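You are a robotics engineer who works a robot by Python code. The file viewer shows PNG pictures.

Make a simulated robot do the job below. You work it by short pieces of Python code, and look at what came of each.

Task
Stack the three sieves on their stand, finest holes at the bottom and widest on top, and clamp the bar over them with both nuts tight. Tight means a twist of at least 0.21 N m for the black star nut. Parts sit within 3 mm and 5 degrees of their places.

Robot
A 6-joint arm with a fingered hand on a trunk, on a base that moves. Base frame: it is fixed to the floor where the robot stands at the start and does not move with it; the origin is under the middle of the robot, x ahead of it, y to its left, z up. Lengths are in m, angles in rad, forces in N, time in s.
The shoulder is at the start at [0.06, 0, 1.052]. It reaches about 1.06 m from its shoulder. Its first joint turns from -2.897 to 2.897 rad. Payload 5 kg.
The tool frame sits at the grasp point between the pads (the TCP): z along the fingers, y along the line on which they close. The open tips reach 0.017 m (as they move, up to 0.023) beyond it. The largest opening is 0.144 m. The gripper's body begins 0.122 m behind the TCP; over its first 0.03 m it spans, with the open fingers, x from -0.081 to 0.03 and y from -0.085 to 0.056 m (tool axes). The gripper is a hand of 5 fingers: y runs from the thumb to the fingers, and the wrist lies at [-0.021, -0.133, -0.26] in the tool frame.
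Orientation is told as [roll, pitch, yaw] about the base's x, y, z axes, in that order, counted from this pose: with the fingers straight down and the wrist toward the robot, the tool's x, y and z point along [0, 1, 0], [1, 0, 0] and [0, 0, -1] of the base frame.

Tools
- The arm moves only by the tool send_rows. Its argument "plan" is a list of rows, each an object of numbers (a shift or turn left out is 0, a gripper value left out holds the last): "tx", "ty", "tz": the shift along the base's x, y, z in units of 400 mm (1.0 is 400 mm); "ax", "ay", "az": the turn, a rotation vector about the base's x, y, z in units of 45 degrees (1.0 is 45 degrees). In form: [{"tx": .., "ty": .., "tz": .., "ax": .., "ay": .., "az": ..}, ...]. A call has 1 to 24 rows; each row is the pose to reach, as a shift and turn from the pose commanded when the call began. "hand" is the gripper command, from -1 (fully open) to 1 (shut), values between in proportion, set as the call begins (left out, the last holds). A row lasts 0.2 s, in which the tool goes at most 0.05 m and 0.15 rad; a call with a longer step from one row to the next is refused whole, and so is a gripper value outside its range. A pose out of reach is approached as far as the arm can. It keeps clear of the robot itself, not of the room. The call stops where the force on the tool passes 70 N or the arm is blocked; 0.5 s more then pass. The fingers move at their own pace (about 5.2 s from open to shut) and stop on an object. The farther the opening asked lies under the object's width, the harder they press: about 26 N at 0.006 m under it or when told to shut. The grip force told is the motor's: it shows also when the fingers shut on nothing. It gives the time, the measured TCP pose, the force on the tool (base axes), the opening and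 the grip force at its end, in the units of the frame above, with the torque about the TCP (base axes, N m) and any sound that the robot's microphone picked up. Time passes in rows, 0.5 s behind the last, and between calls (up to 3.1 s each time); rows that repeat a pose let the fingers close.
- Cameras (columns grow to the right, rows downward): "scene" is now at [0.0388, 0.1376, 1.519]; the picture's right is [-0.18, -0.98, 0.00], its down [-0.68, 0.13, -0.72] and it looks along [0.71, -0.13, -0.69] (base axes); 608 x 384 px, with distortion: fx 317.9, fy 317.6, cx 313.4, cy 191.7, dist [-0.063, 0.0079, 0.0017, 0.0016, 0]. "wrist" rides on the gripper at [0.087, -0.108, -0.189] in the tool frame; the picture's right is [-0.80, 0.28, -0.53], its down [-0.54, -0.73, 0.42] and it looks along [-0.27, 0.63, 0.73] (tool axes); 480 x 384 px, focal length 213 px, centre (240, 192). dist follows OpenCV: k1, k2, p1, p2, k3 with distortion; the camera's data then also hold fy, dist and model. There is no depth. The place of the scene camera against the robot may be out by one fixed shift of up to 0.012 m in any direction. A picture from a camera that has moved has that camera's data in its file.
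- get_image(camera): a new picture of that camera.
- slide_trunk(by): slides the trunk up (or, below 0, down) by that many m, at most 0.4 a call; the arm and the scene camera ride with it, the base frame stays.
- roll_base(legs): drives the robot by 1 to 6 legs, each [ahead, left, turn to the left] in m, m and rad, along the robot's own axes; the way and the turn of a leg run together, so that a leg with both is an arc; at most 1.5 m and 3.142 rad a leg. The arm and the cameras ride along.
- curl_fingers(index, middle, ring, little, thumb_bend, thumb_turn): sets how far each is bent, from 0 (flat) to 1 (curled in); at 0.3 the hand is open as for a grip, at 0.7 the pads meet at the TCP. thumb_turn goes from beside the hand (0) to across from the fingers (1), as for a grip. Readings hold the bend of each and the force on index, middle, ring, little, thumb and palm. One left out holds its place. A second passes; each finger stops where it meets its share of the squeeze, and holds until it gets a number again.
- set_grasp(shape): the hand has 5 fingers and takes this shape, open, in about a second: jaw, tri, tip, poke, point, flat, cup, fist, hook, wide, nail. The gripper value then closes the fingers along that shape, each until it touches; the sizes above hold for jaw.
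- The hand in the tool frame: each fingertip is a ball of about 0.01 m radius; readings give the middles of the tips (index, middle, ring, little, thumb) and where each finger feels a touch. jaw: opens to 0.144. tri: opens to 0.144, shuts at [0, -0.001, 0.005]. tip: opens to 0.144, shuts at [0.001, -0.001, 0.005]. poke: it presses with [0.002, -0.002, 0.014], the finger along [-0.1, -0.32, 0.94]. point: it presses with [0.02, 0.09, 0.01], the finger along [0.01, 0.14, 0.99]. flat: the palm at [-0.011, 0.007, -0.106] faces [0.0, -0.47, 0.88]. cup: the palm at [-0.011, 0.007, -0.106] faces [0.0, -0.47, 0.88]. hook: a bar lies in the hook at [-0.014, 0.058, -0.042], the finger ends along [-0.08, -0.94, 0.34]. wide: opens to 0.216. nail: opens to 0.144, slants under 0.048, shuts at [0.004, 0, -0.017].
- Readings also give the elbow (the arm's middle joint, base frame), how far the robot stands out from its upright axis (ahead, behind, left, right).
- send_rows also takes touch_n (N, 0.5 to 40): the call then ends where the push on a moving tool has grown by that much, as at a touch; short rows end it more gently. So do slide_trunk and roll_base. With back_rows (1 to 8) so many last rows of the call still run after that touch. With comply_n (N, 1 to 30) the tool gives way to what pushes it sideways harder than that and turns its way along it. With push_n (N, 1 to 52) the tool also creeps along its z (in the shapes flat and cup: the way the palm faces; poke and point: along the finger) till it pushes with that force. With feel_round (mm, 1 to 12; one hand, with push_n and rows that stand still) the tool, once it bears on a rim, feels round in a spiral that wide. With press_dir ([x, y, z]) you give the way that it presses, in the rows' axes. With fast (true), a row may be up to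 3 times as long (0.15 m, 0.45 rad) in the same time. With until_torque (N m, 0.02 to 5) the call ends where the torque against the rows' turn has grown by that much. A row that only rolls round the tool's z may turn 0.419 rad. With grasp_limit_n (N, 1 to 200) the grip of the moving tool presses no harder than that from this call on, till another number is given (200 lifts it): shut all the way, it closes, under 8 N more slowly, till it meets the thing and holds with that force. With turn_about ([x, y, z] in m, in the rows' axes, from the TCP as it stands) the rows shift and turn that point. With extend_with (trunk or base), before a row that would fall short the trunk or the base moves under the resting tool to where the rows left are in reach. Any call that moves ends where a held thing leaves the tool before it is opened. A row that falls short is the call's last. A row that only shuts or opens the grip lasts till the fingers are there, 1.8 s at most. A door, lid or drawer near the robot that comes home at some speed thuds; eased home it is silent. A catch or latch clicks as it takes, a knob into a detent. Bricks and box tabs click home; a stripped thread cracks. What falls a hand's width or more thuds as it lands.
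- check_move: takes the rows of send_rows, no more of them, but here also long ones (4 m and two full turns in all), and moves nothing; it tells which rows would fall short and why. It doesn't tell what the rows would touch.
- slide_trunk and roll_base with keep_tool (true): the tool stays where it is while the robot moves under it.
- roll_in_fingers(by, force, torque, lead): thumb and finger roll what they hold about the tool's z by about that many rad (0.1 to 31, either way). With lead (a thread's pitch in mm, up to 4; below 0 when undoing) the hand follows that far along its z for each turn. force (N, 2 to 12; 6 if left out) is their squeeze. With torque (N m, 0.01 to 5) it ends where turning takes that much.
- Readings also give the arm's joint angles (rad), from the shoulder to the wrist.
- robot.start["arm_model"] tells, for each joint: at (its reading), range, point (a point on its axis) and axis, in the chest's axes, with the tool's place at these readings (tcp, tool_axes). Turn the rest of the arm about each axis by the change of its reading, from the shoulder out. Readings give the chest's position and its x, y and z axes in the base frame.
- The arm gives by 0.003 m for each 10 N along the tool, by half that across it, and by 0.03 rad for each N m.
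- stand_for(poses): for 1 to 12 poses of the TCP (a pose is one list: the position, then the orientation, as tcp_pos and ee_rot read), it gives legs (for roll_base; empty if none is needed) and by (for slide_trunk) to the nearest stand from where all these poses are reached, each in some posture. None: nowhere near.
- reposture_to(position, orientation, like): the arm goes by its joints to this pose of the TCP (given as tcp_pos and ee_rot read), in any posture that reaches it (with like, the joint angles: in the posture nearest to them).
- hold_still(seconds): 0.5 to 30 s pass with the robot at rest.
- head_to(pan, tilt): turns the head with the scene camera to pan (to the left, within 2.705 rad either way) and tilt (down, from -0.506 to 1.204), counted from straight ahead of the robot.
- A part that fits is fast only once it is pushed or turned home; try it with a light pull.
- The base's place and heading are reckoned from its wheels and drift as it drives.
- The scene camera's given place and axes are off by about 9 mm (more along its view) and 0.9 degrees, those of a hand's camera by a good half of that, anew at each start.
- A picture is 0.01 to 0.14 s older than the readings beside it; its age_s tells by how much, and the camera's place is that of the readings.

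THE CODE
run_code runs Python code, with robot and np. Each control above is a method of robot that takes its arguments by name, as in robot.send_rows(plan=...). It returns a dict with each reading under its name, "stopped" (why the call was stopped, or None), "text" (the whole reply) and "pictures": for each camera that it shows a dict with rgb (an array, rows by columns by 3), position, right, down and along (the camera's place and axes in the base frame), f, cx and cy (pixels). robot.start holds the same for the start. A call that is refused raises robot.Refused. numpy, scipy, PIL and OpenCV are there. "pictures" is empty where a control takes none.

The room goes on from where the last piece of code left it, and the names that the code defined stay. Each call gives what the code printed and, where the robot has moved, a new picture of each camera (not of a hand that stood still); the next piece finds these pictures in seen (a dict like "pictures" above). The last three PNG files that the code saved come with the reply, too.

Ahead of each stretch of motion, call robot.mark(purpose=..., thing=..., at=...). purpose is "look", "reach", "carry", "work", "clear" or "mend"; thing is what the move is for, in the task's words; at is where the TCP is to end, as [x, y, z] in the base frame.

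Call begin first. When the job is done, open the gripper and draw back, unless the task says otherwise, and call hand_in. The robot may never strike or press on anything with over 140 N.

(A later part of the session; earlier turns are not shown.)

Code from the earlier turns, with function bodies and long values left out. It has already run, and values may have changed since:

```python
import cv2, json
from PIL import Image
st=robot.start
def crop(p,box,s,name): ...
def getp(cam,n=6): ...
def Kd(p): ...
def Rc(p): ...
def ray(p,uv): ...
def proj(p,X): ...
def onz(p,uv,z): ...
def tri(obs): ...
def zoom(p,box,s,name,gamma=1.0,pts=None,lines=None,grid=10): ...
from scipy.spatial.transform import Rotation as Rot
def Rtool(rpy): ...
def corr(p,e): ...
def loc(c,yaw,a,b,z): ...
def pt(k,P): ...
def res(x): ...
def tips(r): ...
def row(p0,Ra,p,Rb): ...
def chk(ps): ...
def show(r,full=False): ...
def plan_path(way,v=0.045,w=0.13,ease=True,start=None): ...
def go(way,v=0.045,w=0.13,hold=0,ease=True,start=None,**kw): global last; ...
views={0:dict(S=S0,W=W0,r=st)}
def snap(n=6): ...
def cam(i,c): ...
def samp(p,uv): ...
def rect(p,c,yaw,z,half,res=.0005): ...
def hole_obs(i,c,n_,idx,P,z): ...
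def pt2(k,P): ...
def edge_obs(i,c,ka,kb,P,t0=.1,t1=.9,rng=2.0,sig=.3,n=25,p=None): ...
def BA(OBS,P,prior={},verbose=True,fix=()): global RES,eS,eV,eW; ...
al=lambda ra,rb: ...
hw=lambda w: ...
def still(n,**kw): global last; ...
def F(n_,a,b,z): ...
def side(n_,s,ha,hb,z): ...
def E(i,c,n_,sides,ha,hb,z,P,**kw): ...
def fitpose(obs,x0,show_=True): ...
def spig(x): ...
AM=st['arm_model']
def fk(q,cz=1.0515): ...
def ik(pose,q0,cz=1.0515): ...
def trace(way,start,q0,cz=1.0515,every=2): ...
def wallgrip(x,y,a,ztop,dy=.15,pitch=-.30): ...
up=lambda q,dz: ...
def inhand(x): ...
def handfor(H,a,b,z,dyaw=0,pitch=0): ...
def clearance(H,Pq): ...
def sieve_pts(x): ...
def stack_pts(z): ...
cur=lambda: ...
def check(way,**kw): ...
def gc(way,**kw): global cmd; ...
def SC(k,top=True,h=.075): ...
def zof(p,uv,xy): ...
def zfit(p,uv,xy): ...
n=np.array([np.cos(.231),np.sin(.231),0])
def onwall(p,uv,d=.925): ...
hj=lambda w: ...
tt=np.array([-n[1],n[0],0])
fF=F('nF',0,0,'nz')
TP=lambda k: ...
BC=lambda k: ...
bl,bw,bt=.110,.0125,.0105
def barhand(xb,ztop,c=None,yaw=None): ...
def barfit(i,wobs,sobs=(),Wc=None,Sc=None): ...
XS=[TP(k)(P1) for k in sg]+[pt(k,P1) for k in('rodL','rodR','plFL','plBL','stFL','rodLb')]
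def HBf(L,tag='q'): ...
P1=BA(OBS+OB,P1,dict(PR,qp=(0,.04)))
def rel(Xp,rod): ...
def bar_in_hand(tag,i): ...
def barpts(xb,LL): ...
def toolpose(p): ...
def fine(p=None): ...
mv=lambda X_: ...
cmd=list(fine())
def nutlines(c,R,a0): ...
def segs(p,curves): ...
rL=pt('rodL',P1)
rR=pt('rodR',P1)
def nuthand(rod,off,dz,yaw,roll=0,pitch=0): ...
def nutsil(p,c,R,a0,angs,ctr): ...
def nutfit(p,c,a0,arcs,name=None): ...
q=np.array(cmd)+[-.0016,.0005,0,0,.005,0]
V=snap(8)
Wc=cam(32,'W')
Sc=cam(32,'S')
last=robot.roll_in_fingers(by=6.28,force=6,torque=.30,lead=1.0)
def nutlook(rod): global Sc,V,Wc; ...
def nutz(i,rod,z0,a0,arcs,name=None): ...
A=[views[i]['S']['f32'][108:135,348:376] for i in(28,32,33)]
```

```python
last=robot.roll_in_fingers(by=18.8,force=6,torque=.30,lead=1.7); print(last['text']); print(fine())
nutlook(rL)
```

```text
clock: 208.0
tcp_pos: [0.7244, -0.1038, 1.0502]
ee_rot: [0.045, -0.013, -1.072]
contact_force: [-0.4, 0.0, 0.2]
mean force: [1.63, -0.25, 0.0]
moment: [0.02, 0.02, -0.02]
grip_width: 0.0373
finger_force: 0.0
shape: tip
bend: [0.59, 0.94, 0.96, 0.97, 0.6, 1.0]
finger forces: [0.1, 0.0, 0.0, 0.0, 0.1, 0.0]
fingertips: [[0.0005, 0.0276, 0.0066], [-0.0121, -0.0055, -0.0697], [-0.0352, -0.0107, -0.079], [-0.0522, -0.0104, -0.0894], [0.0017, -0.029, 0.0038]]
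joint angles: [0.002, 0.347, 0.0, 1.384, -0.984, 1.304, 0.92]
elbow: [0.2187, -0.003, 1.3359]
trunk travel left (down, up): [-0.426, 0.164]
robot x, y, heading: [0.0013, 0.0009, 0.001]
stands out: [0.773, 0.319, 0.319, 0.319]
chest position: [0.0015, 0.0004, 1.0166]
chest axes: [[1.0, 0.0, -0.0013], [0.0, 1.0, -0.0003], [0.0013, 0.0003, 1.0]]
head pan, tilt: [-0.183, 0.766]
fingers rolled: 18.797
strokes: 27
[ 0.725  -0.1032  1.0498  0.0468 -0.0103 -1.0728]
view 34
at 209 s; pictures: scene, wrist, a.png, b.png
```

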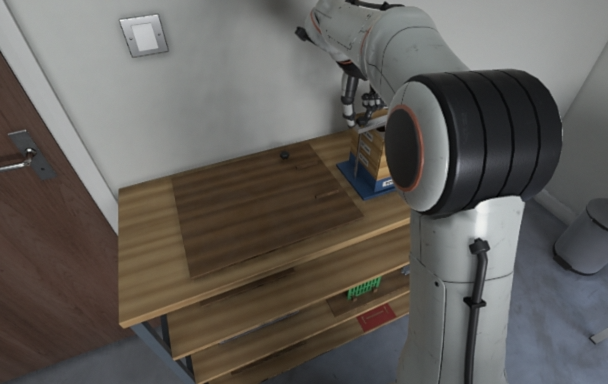

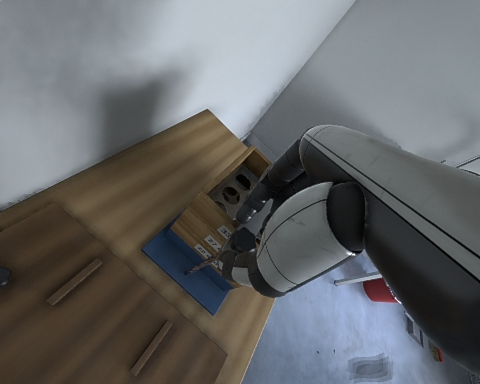

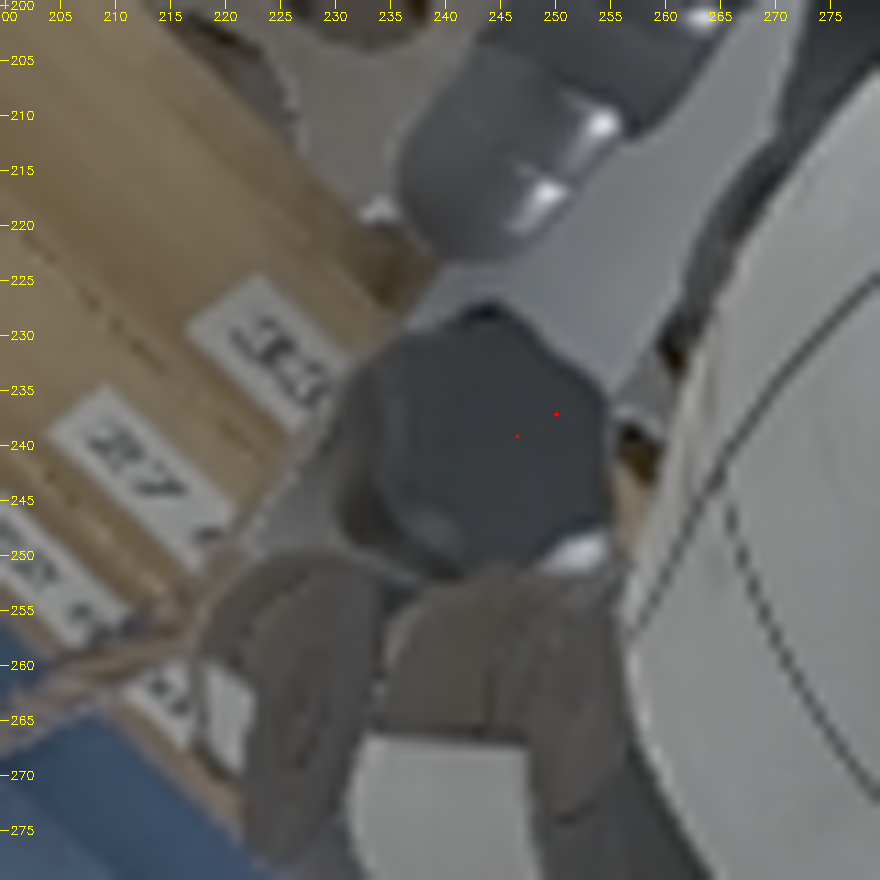

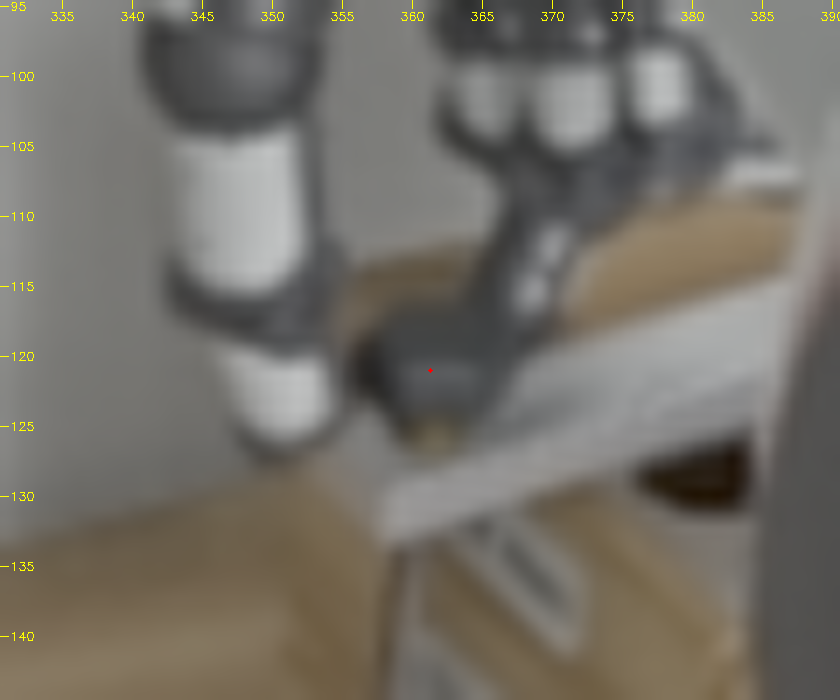

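```python
print({k:v for k,v in last.items() if k not in st and k not in('pictures','text')})
nutz(34,rL+[.002,0,0],1.052,-1.07,[(130,250),(300,345)],'a.png')
zoom(Wc,(120,120,300,330),5,'b.png',0.7,pts=proj(Wc,XS+[pt('plBR',P1)]))
A=[views[i]['S']['f32'][100:205,325:400] for i in(33,34)]
Image.fromarray(cv2.resize((255*(np.hstack(A)/255)**.6).astype(np.uint8),None,fx=8,fy=8,interpolation=cv2.INTER_CUBIC)).save('c.png')
for i in(32,33,34): print(np.round(views[i]['S']['f32'][111:130,360:362,0].mean(1)))
```

```text
{'mean force': [1.63, -0.25, 0.0], 'fingers rolled': 18.797, 'strokes': 27}
nut [ 0.7164 -0.1053  1.052 ] yaw -1.2043946009223196 dr 0.08953464901615799 4.067338542125136
   z 1.0502 resid px [-0.9367 -1.6269]
[100.  84.  58.  30.  22.  22.  21.  20.  18.  18.  20.  24.  30.  45.  58.  60.  65.  93. 103.]
[ 94.  89.  74.  53.  30.  24.  24.  24.  31.  34.  31.  30.  33.  45.  53.  61.  70.  96. 106.]
[ 87.  80.  57.  49.  49.  39.  30.  28.  28.  31.  42.  39.  34.  32.  37.  49.  62.  74. 101.]
at 209 s; pictures: a.png, b.png, c.png
```

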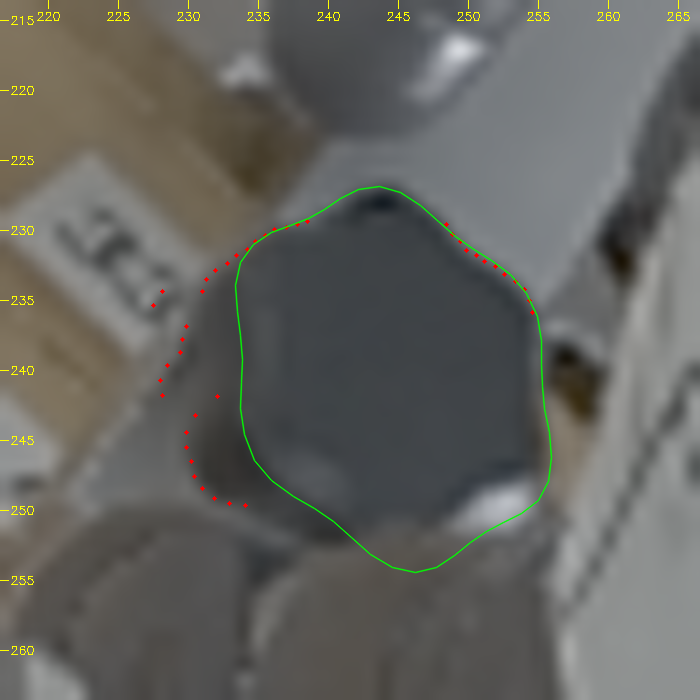

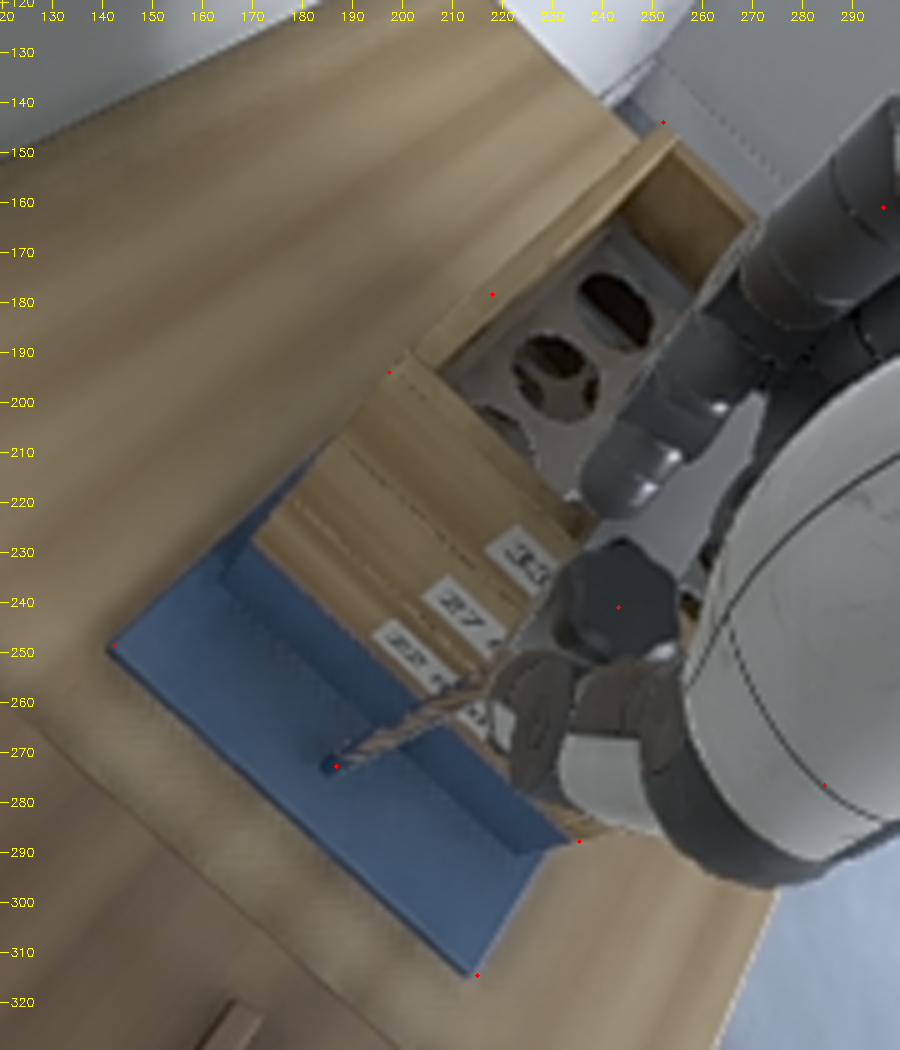

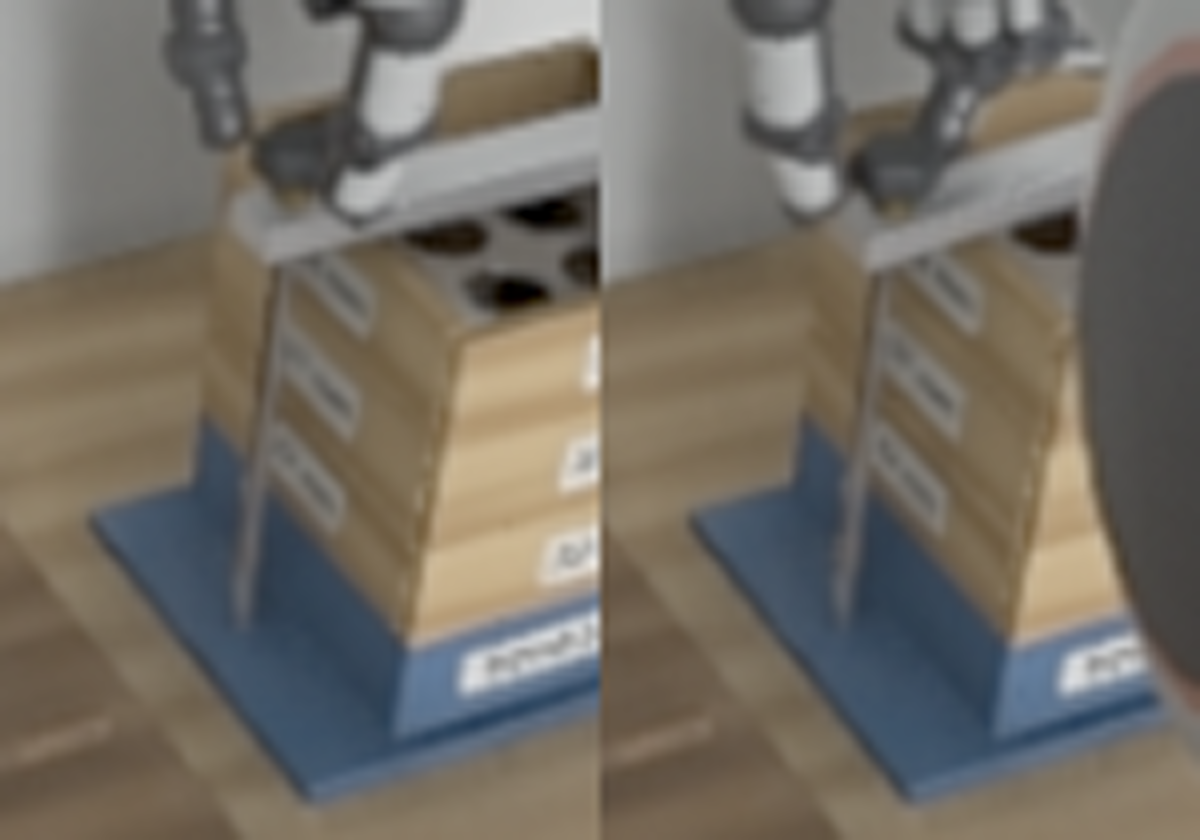

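```python
def barlines(P,tag):
    c=lambda *L:HBf(L,tag)(P)
    return [np.array([c(bl,bw,0),c(-bl,bw,0),c(-bl,-bw,0),c(bl,-bw,0),c(bl,bw,0)]),np.array([c(bl,bw,bt),c(bl,-bw,bt),c(-bl,-bw,bt)])]
P1.update(ux=P1['stx'],uy=P1['sty'],uz=1.0328,ur=0,up=0,ua=P1['sta'])
zoom(cam(33,'S'),(348,105,398,140),20,'a.png',0.7,lines=segs(cam(33,'S'),barlines(P1,'u')),grid=5)
zoom(Sc,(348,105,398,140),20,'b.png',0.7,lines=segs(Sc,barlines(P1,'u')),grid=5)
zoom(Wc,(195,135,305,275),8,'c.png',0.7,lines=segs(Wc,barlines(P1,'u')[:1]),pts=proj(Wc,XS))
```

```text
at 209 s; pictures: a.png, b.png, c.png
```

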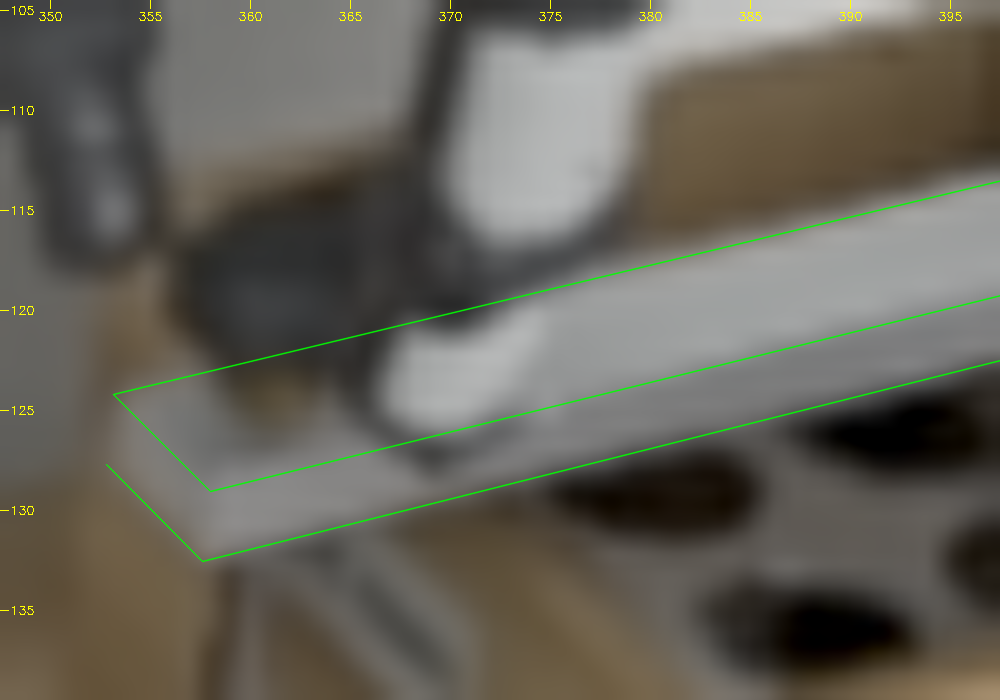

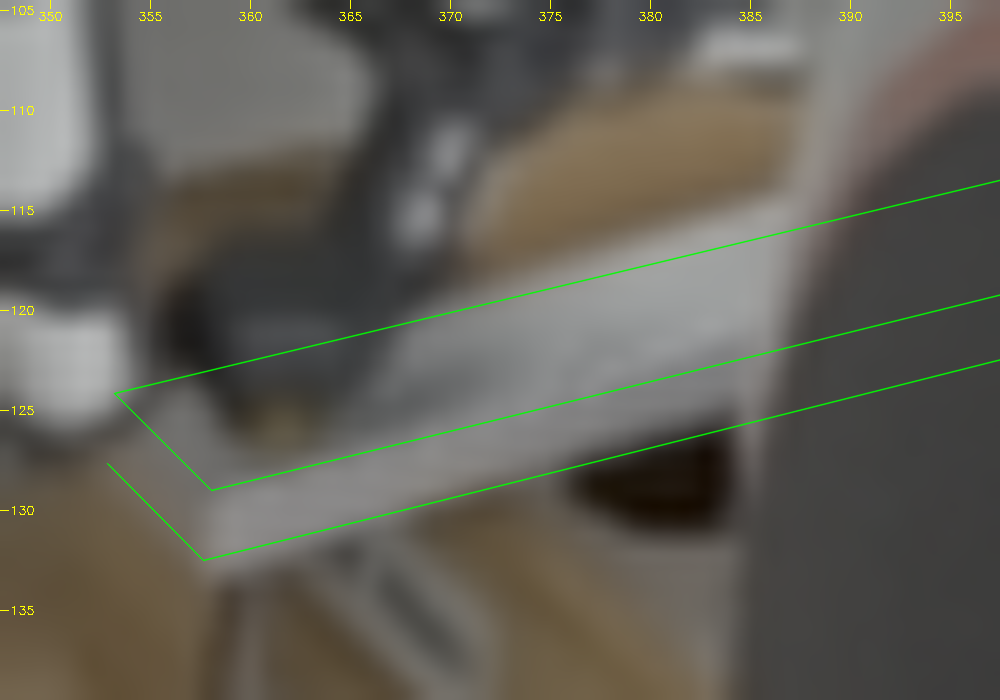

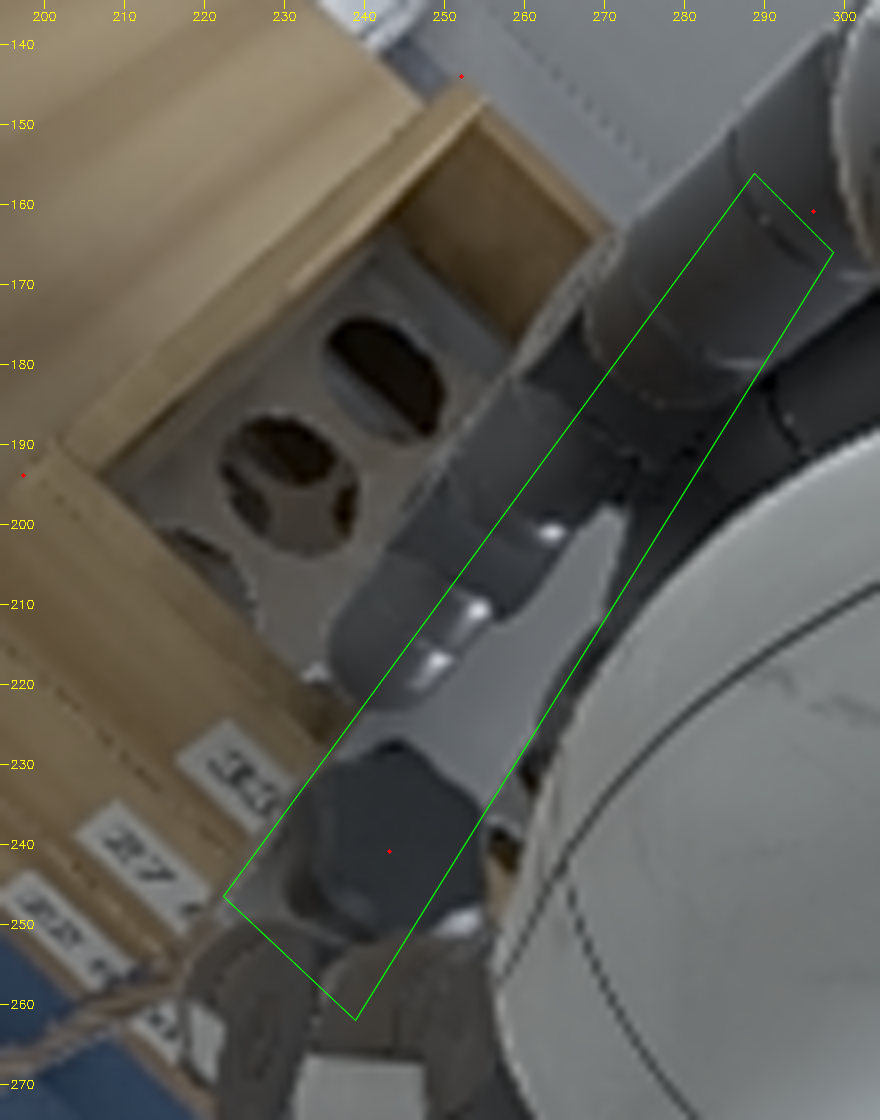

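```python
robot.mark(purpose='mend',thing='first black star nut',at=[rL[0],rL[1],1.053])
cmd=list(fine())
gc([[rL[0],rL[1],1.0525,0,0,-1.07]],v=.006,hand=hj(.037));print(fine()-cmd)
still(4,hand=1,grasp_limit_n=10);print(fine()-cmd)
```

```text
every row is in reach
{'stopped': None, 'clock': 209.6, 'tcp_pos': [0.7153, -0.1083, 1.0542], 'ee_rot': [-0.004, -0.005, -1.071], 'contact_force': [0.4, 1.0, -0.3], 'moment': [-0.04, -0.01, 0.0], 'grip_width': 0.0376, 'finger_force': 0.0, 'finger forces': [0.0, 0.0, 0.1, 0.0, 0.1, 0.0]}
  extra {"joints allow a turn about the tool's z of": [0.873, -2.443]}
[ 0.0011 -0.0013  0.0026 -0.0029 -0.0045 -0.0011]
{'stopped': None, 'clock': 211.7, 'tcp_pos': [0.7159, -0.1097, 1.0541], 'ee_rot': [-0.006, -0.005, -1.071], 'contact_force': [-0.1, -0.9, 0.0], 'moment': [0.02, -0.02, 0.02], 'grip_width': 0.0259, 'finger_force': 9.7, 'finger forces': [9.3, 0.0, 0.1, 0.1, 8.5, 0.1], 'bend': [0.64, 1.0, 1.0, 1.0, 0.62, 1.0], 'fingertips': [[0.0006, 0.0204, 0.004], [-0.0123, -0.0036, -0.0833], [-0.035, -0.0083, -0.0928], [-0.0521, -0.008, -0.1], [0.0002, -0.025, 0.0046]], 'joint angles': [0.0, 0.356, 0.0, 1.36, -1.009, 1.37, 0.859], 'chest position': [0.0016, 0.0003, 1.0166]}
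  extra {'mean force': [0.07, -0.53, -0.09], 'touch': [[0.0006, 0.0128, 0.0054], None, None, None, [0.0001, -0.0167, 0.0038]], "joints allow a turn about the tool's z of": [0.873, -2.443]}
[-0.0018 -0.0025  0.0015 -0.0055 -0.0059 -0.001 ]
at 212 s; pictures: scene, wrist
```

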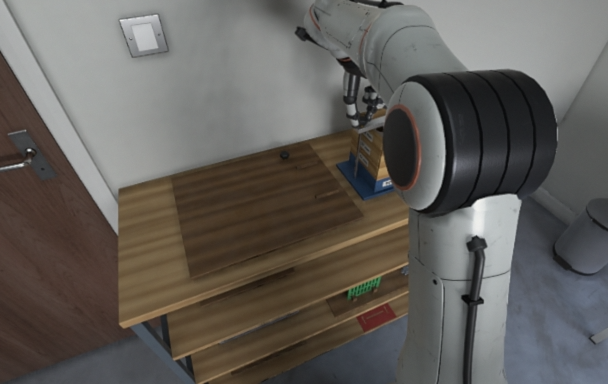

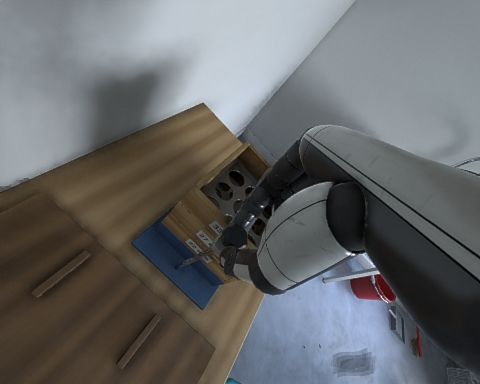

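```python
def twist(ang,dz=0,step=.25,about=None,hold=0,**kw):
    global last,cmd
    N=int(np.ceil(abs(ang)/step)); pl=[dict(tz=dz*(i+1)/N/.4,az=ang*(i+1)/N/(np.pi/4)) for i in range(N)]
    t=robot.check_move(plan=pl)['text'].split('\n')[0]; assert t.startswith('every'),t
    if about is not None: kw['turn_about']=[float(a) for a in about]
    last=robot.send_rows(plan=pl+[pl[-1]]*hold,**kw); show(last); cmd=list(fine()); print(np.array(cmd))
twist(2.0,dz=0,about=[0,.0017,0],hold=2)
nutlook(rL)
zoom(Sc,(345,90,440,150),12,'b.png',0.7,lines=segs(Sc,barlines(P1,'u')[1:]),grid=5)
```

```text
{'stopped': None, 'clock': 214.1, 'tcp_pos': [0.7163, -0.1062, 1.053], 'ee_rot': [-0.007, -0.006, 0.929], 'contact_force': [0.8, -0.1, 0.5], 'moment': [0.0, 0.05, -0.02], 'grip_width': 0.0266, 'finger_force': 10.0, 'finger forces': [9.0, 0.0, 0.0, 0.1, 9.0, 0.0]}
  extra {'mean force': [-0.25, -0.38, 0.29], 'touch': [[0.0009, 0.0132, 0.0052], None, None, None, [0.0015, -0.016, 0.0033]], "joints allow a turn about the tool's z of": [2.967, -0.524]}
[ 0.7169 -0.1064  1.0537 -0.0073 -0.0037  0.9269]
view 35
at 214 s; pictures: scene, wrist, a.png, b.png
```

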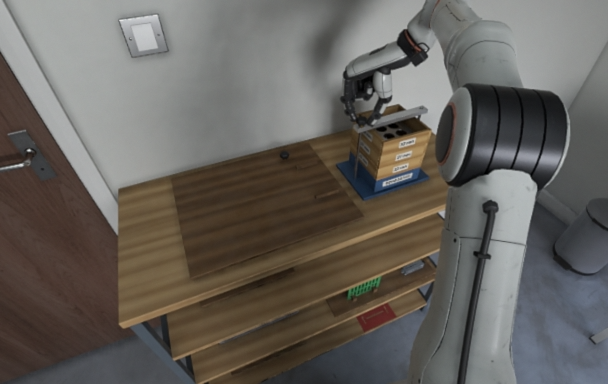

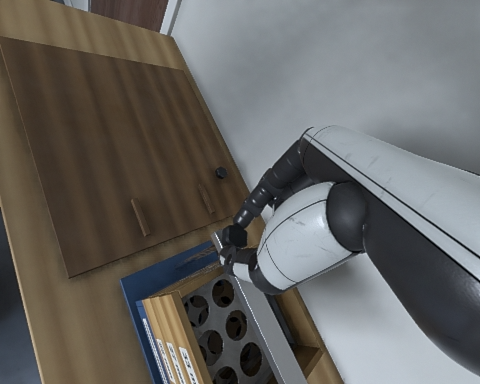

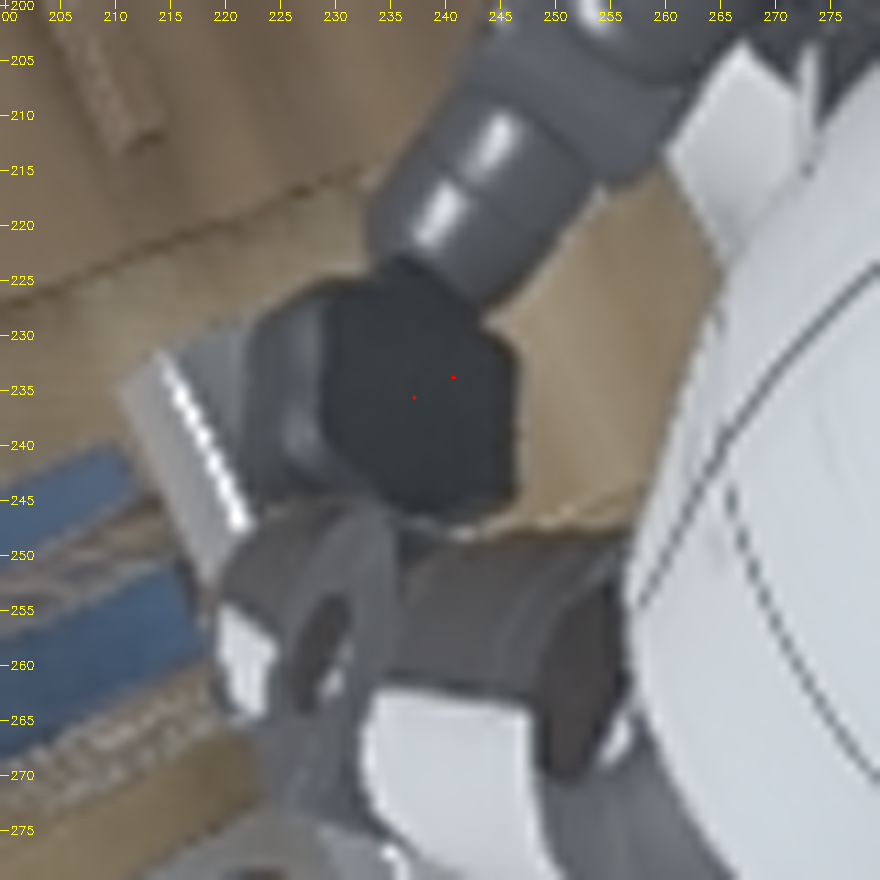

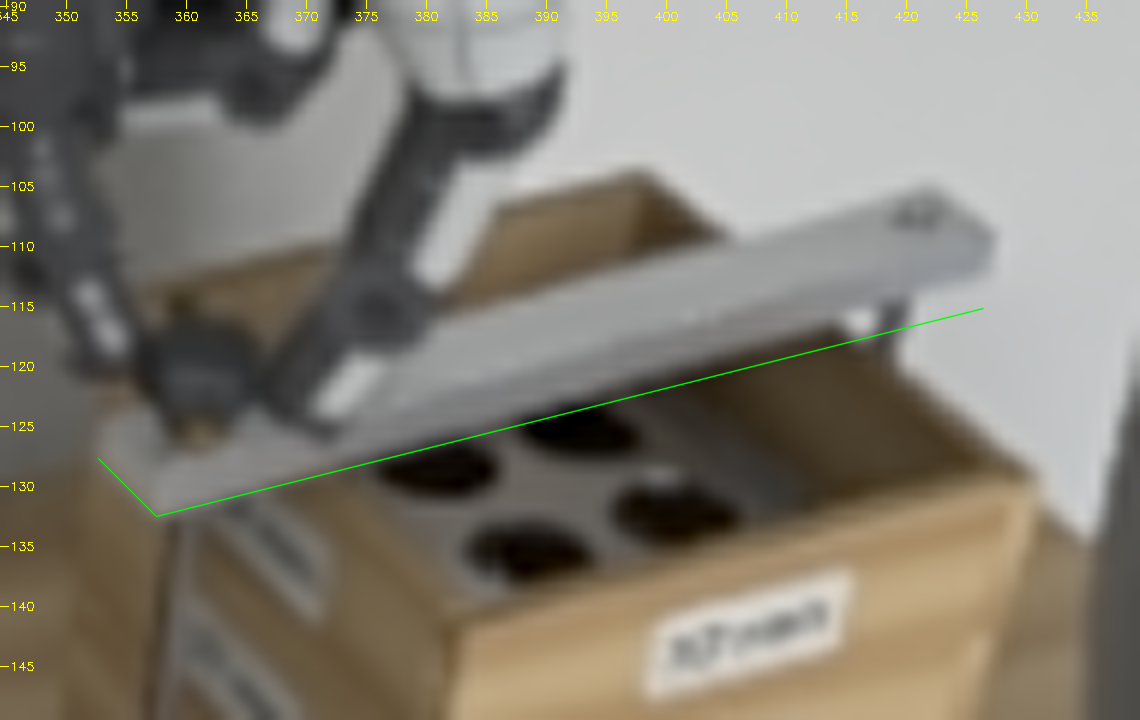

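```python
def twist(ang,d=(0,0,0),step=.3,about=None,hold=0,wait=0,**kw):
    global last,cmd
    N=int(np.ceil(abs(ang)/step)); pl=[dict(tx=d[0]*(i+1)/N/.4,ty=d[1]*(i+1)/N/.4,tz=d[2]*(i+1)/N/.4,az=ang*(i+1)/N/(np.pi/4)) for i in range(N)]
    t=robot.check_move(plan=pl)['text'].split('\n')[0]; assert t.startswith('every'),t
    if about is not None: kw['turn_about']=[float(a) for a in about]
    last=robot.send_rows(plan=[dict(tx=0)]*wait+pl+[pl[-1]]*hold,**kw); show(last); cmd=list(fine()); print(np.array(cmd))
twist(-1.95,wait=1,hand=hj(.038))
twist(2.25,wait=2,hand=1,grasp_limit_n=10,step=.25)
nutlook(rL)
zoom(Sc,(345,90,440,150),12,'b.png',0.7,lines=segs(Sc,barlines(P1,'u')[1:]),grid=5)
```

```text
{'stopped': None, 'clock': 217.2, 'tcp_pos': [0.7158, -0.1042, 1.0542], 'ee_rot': [0.002, 0.0, -1.027], 'contact_force': [-1.0, -0.8, 0.4], 'moment': [0.04, -0.05, 0.02], 'grip_width': 0.0379, 'finger_force': 0.1, 'finger forces': [0.1, 0.0, 0.0, 0.1, 0.1, 0.1]}
  extra {"joints allow a turn about the tool's z of": [0.873, -2.443]}
[ 0.7158 -0.1035  1.0554  0.0009 -0.0029 -1.0256]
{'stopped': None, 'clock': 221.0, 'tcp_pos': [0.715, -0.1053, 1.0548], 'ee_rot': [-0.004, -0.002, 1.227], 'contact_force': [-6.1, -0.2, 0.9], 'moment': [-0.03, 0.04, -0.02], 'grip_width': 0.0257, 'finger_force': 10.5, 'finger forces': [7.9, 0.0, 0.0, 0.0, 10.4, 0.1]}
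  extra {'touch': [[-0.0008, 0.0139, 0.0047], None, None, None, [0.001, -0.0162, 0.0044]], "joints allow a turn about the tool's z of": [3.142, -0.175]}
[ 0.7156 -0.1053  1.0549 -0.0063 -0.0037  1.2273]
view 36
at 221 s; pictures: scene, wrist, a.png, b.png
```

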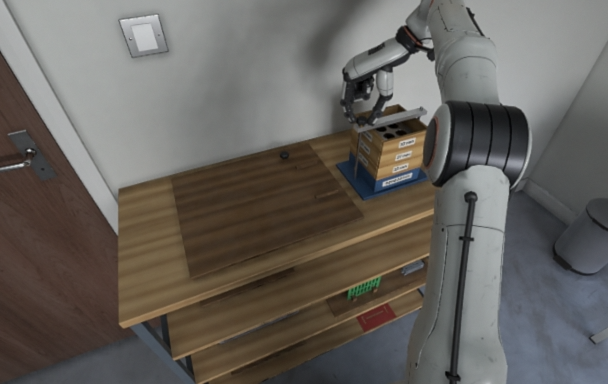

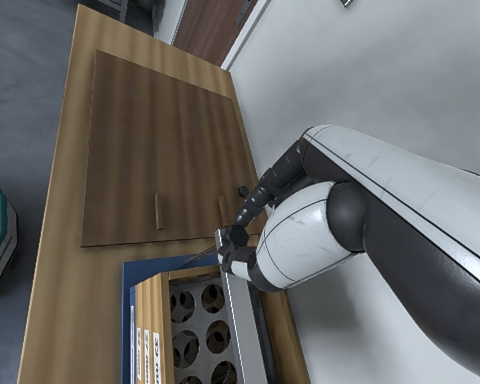

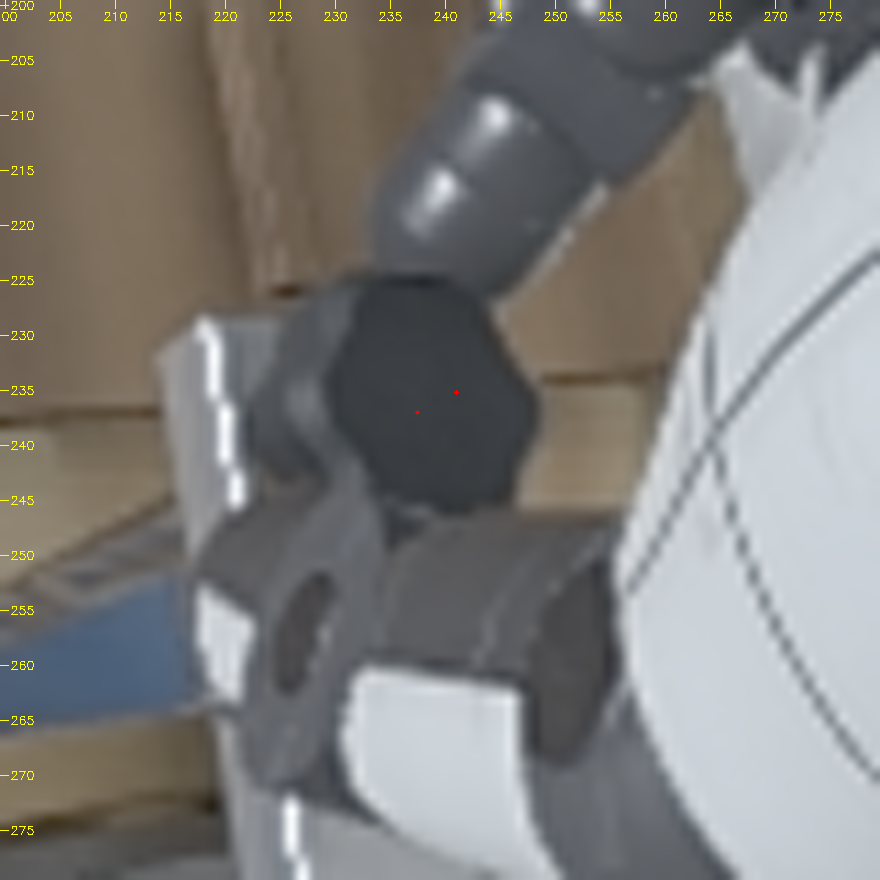

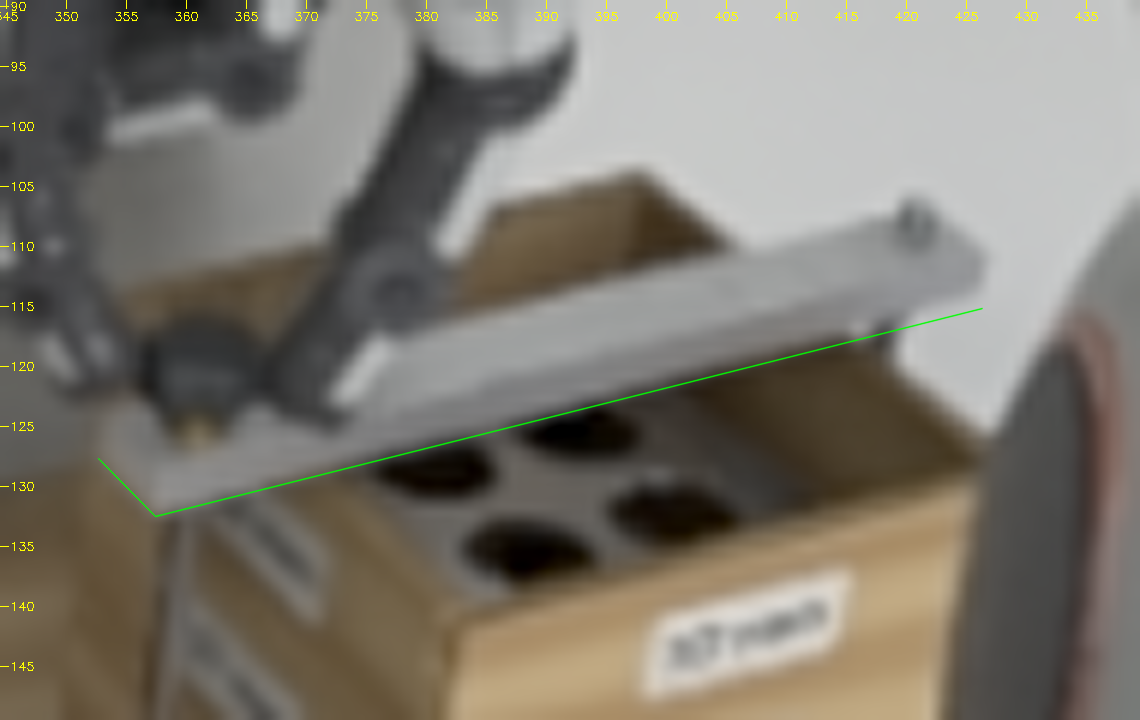

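```python
def edge_y(i,x0,x1,y0,y1):
    a=views[i]['S']['f32'][y0:y1,x0:x1].mean((1,2)); return y0+np.clip((a-a[-1])/(a[0]-a[-1]),0,1).sum()-.5,np.round(a)
for i in(27,31,33,35,36): print(i,edge_y(i,410,416,104,113),edge_y(i,391,396,100,107)[0],proj(cam(i,'S'),rR))
```

```text
27 (np.float64(105.95755451713396), array([109., 108., 119., 134., 156., 168., 146., 128., 127.])) 104.48226746046988 [[421.1249 106.5849]]
31 (np.float64(109.97632862982988), array([180., 180., 180., 181., 181., 176., 152., 131., 127.])) 105.0374056830952 [[421.2028 106.6437]]
33 (np.float64(109.99143610013175), array([180., 180., 180., 181., 181., 176., 153., 132., 127.])) 105.03491767377727 [[421.2461 106.659 ]]
35 (np.float64(107.64464013312994), array([180., 181., 181., 172., 145., 127., 127., 130., 130.])) 104.85058256327842 [[421.2032 106.6124]]
36 (np.float64(109.02476966217118), array([180., 180., 180., 181., 177., 153., 132., 128., 128.])) 104.77159959613442 [[421.0776 106.6264]]
at 221 s; pictures: none, as the robot has not moved
```

```python
twist(-2.2,d=(-.0012,-.002,0),wait=1,hand=hj(.038))
twist(1.6,wait=2,hand=1,grasp_limit_n=10,step=.25)
nutlook(rL)
zoom(Sc,(345,90,440,150),12,'b.png',0.7,lines=segs(Sc,barlines(P1,'u')[1:]),grid=5)
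print(edge_y(37,410,416,104,113))
```

```text
{'stopped': None, 'clock': 224.8, 'tcp_pos': [0.7161, -0.108, 1.0539], 'ee_rot': [0.005, -0.002, -0.974], 'contact_force': [-1.5, 0.2, 0.9], 'moment': [-0.01, 0.0, 0.03], 'grip_width': 0.0393, 'finger_force': 0.2, 'finger forces': [0.0, 0.0, 0.0, 0.0, 0.1, 0.0]}
  extra {"joints allow a turn about the tool's z of": [1.047, -2.443]}
[ 0.7159 -0.1073  1.0532  0.0042 -0.0004 -0.9732]
{'stopped': None, 'clock': 227.9, 'tcp_pos': [0.7158, -0.1082, 1.054], 'ee_rot': [-0.012, -0.001, 0.629], 'contact_force': [1.6, 1.8, 0.6], 'moment': [-0.02, -0.01, -0.05], 'grip_width': 0.0263, 'finger_force': 10.0, 'finger forces': [9.8, 0.0, 0.1, 0.0, 8.1, 0.0]}
  extra {'touch': [[0.0025, 0.0156, 0.005], None, None, None, [-0.0009, -0.0137, 0.004]], "joints allow a turn about the tool's z of": [2.618, -0.698]}
[ 0.7159 -0.1075  1.0542 -0.0116  0.0007  0.6291]
view 37
(np.float64(109.7046357615894), array([180., 180., 180., 181., 181., 171., 145., 130., 128.]))
at 228 s; pictures: scene, wrist, a.png, b.png
```

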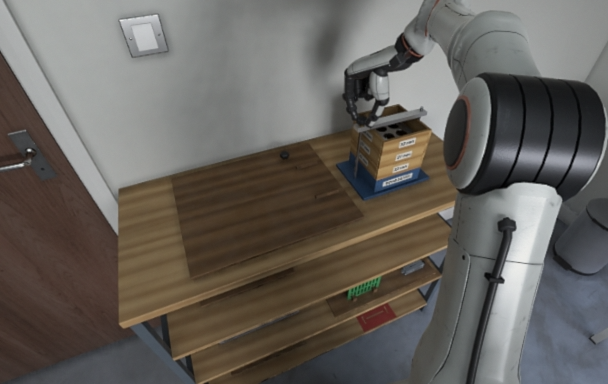

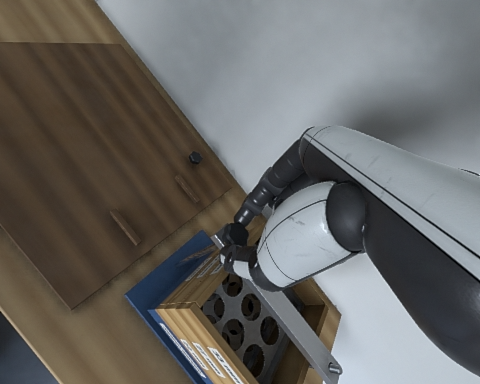

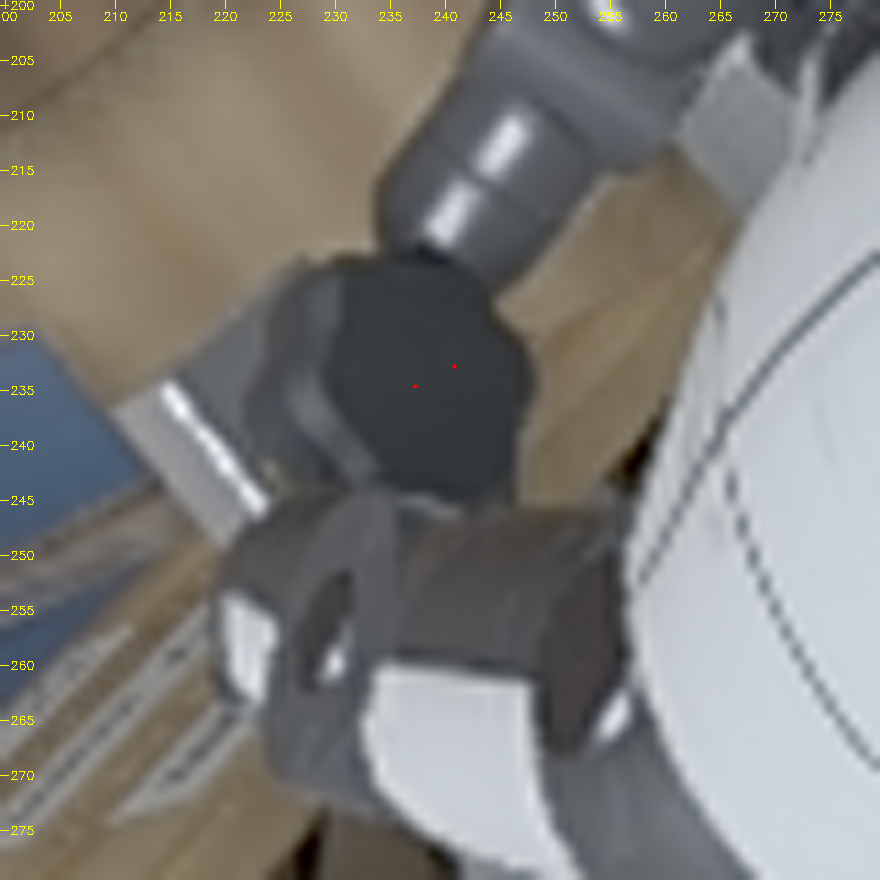

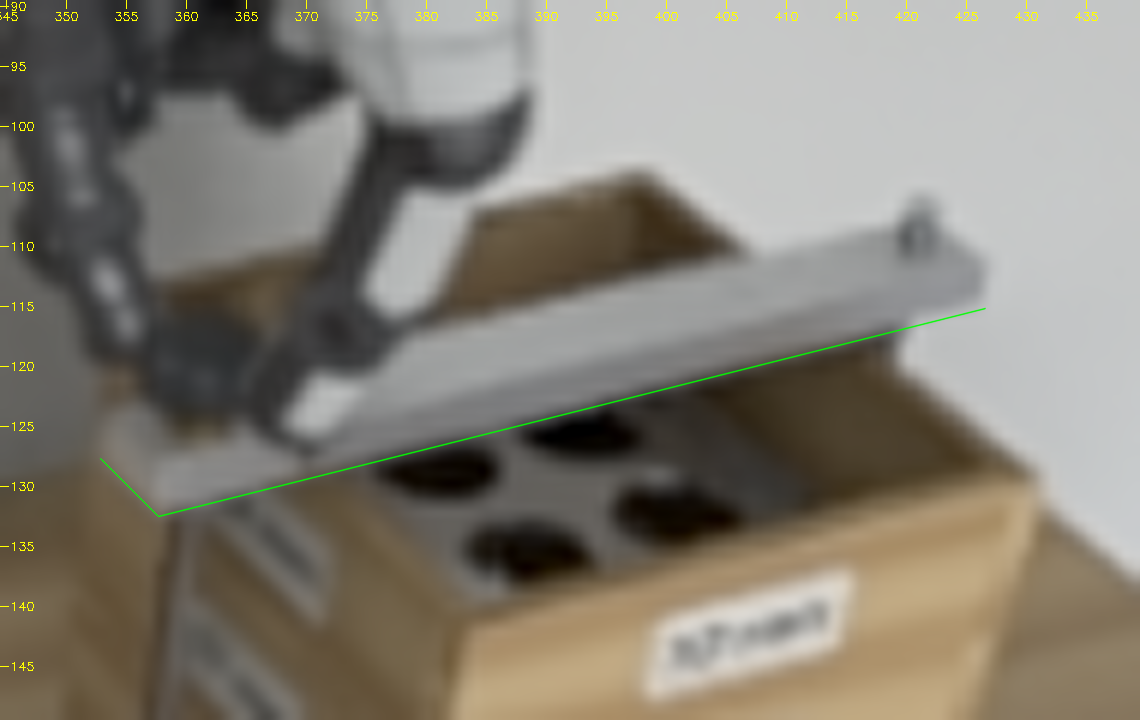

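```python
def armpts(q,cz):
    P=[np.array(AM['point'][j],float) for j in range(7)]
    for j in range(6,-1,-1):
        if j==2: continue
        Rj=Rot.from_rotvec(np.array(AM['axis'][j])*(q[j]-AM['at'][j])).as_matrix();o=np.array(AM['point'][j])
        for k in range(j+1,7): P[k]=o+Rj@(P[k]-o)
    return np.array(P)+[0,0,cz]
def shelfgap(way,cz=1.0166,**kw):
    q=np.array(last['joint angles'])
    for pose in plan_path(way,start=cmd,**kw)[1]:
        q,e=ik(pose,q,cz);A=np.vstack([armpts(q,cz)[4:],pose[:3]+Rtool(pose[3:])@[-.021,-.133,-.26]])
        g=np.hypot(np.maximum(.925-.28-A@n,0),np.maximum(1.39-A[:,2],0)).min(); d=pose[:3]-[P1['stx'],P1['sty'],0]
        print(np.round(pose,3),'a,b',np.round([d@n,d@tt],3),'shelf',round(g,3))
GF=[P1['nFx'],P1['nFy']-.0005,.869,0,-.02,-.8]
robot.mark(purpose='reach',thing='second black star nut',at=GF[:3])
way=[[cmd[0],cmd[1],1.095,0,0,.6],[.675,.02,1.085,0,-.02,.2],[.70,.08,.95,0,-.02,-.45],[GF[0]-.015,GF[1],.93,0,-.02,-.8],up(GF,.033)]
shelfgap(way,v=.035,w=.13);check(way,v=.035,w=.13)
```

```text
[ 0.715 -0.104  1.071 -0.007 -0.     0.606] a,b [-0.001  0.098] shelf 0.107
[ 0.706 -0.077  1.089 -0.001 -0.005  0.507] a,b [-0.003  0.126] shelf 0.107
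[ 0.696 -0.044  1.09  -0.    -0.01   0.402] a,b [-0.006  0.16 ] shelf 0.116
[ 0.687 -0.012  1.083  0.    -0.015  0.284] a,b [-0.007  0.194] shelf 0.125
[ 0.683  0.014  1.068  0.    -0.018  0.156] a,b [-0.005  0.22 ] shelf 0.133
[ 0.683  0.033  1.047  0.    -0.019  0.027] a,b [-0.     0.239] shelf 0.141
[ 0.687  0.048  1.022  0.    -0.02  -0.101] a,b [0.007 0.252] shelf 0.151
[ 0.693  0.059  0.997  0.    -0.02  -0.229] a,b [0.016 0.262] shelf 0.163
[ 0.706  0.069  0.973  0.    -0.02  -0.358] a,b [0.03  0.269] shelf 0.174
[ 0.728  0.077  0.954  0.    -0.02  -0.486] a,b [0.053 0.272] shelf 0.183
[ 0.759  0.082  0.942  0.    -0.02  -0.601] a,b [0.085 0.269] shelf 0.191
[ 0.793  0.083  0.935  0.    -0.02  -0.688] a,b [0.118 0.262] shelf 0.197
[ 0.826  0.084  0.924  0.    -0.02  -0.762] a,b [0.15  0.255] shelf 0.208
[ 0.846  0.084  0.91   0.    -0.02  -0.796] a,b [0.17  0.251] shelf 0.222
[ 0.852  0.084  0.902  0.    -0.02  -0.8  ] a,b [0.176 0.25 ] shelf 0.227
every row is in reach
at 228 s; pictures: scene, wrist
```

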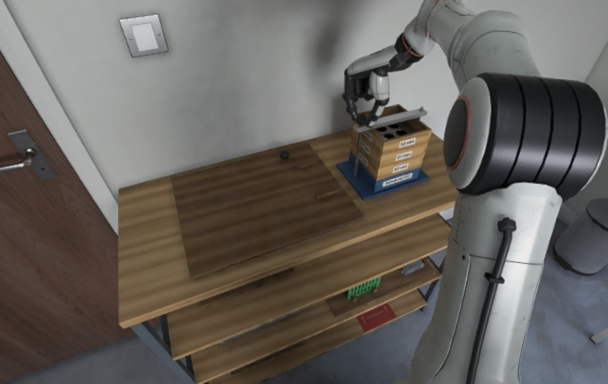

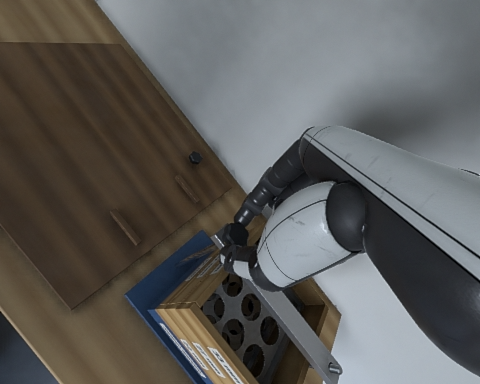

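```python
robot.mark(purpose='clear',thing='first black star nut',at=[cmd[0],cmd[1],1.09])
still(1,hand=hj(.044))
robot.mark(purpose='reach',thing='second black star nut',at=GF[:3])
cmd=list(fine())
gc(way,v=.035,w=.13);print(fine()-cmd)
V=snap(8);Wc=cam(38,'W')
c38=nutfit(Wc,fF(P1)+[0,0,.001],0,[(120,375)],'a.png')
```

```text
{'stopped': None, 'clock': 229.6, 'tcp_pos': [0.715, -0.1075, 1.0538], 'ee_rot': [-0.006, 0.001, 0.626], 'contact_force': [0.9, -0.7, -0.2], 'moment': [-0.03, -0.02, -0.01], 'grip_width': 0.0427, 'finger_force': 0.0, 'finger forces': [0.1, 0.1, 0.0, 0.0, 0.0, 0.0], 'bend': [0.57, 0.93, 0.96, 0.97, 0.58, 1.0], 'fingertips': [[-0.0006, 0.0327, 0.0066], [-0.0122, -0.0051, -0.067], [-0.0361, -0.0105, -0.0795], [-0.0523, -0.0111, -0.0889], [-0.0006, -0.0333, 0.0055]], 'joint angles': [0.347, 0.422, 0.0, 1.262, 0.208, 1.328, -1.517], 'chest position': [0.0009, -0.0002, 1.017]}
  extra {'mean force': [0.24, 0.6, -0.11], "joints allow a turn about the tool's z of": [2.618, -0.698]}
every row is in reach
{'stopped': None, 'clock': 233.7, 'tcp_pos': [0.8532, 0.086, 0.9022], 'ee_rot': [0.002, -0.023, -0.799], 'contact_force': [-0.1, 0.9, 0.6], 'moment': [-0.03, -0.01, 0.03], 'grip_width': 0.0424, 'finger_force': 0.1, 'finger forces': [0.1, 0.1, 0.1, 0.1, 0.0, 0.1]}
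  extra {"joints allow a turn about the tool's z of": [0.349, -1.92]}
[ 0.0015  0.0024  0.0002  0.0024 -0.0027 -0.0005]
view 38
nut [0.8516 0.085  0.8695] yaw 0.0089386754399256 dr -0.01477256301740091 1.5088661911637984
at 234 s; pictures: scene, wrist, a.png
```

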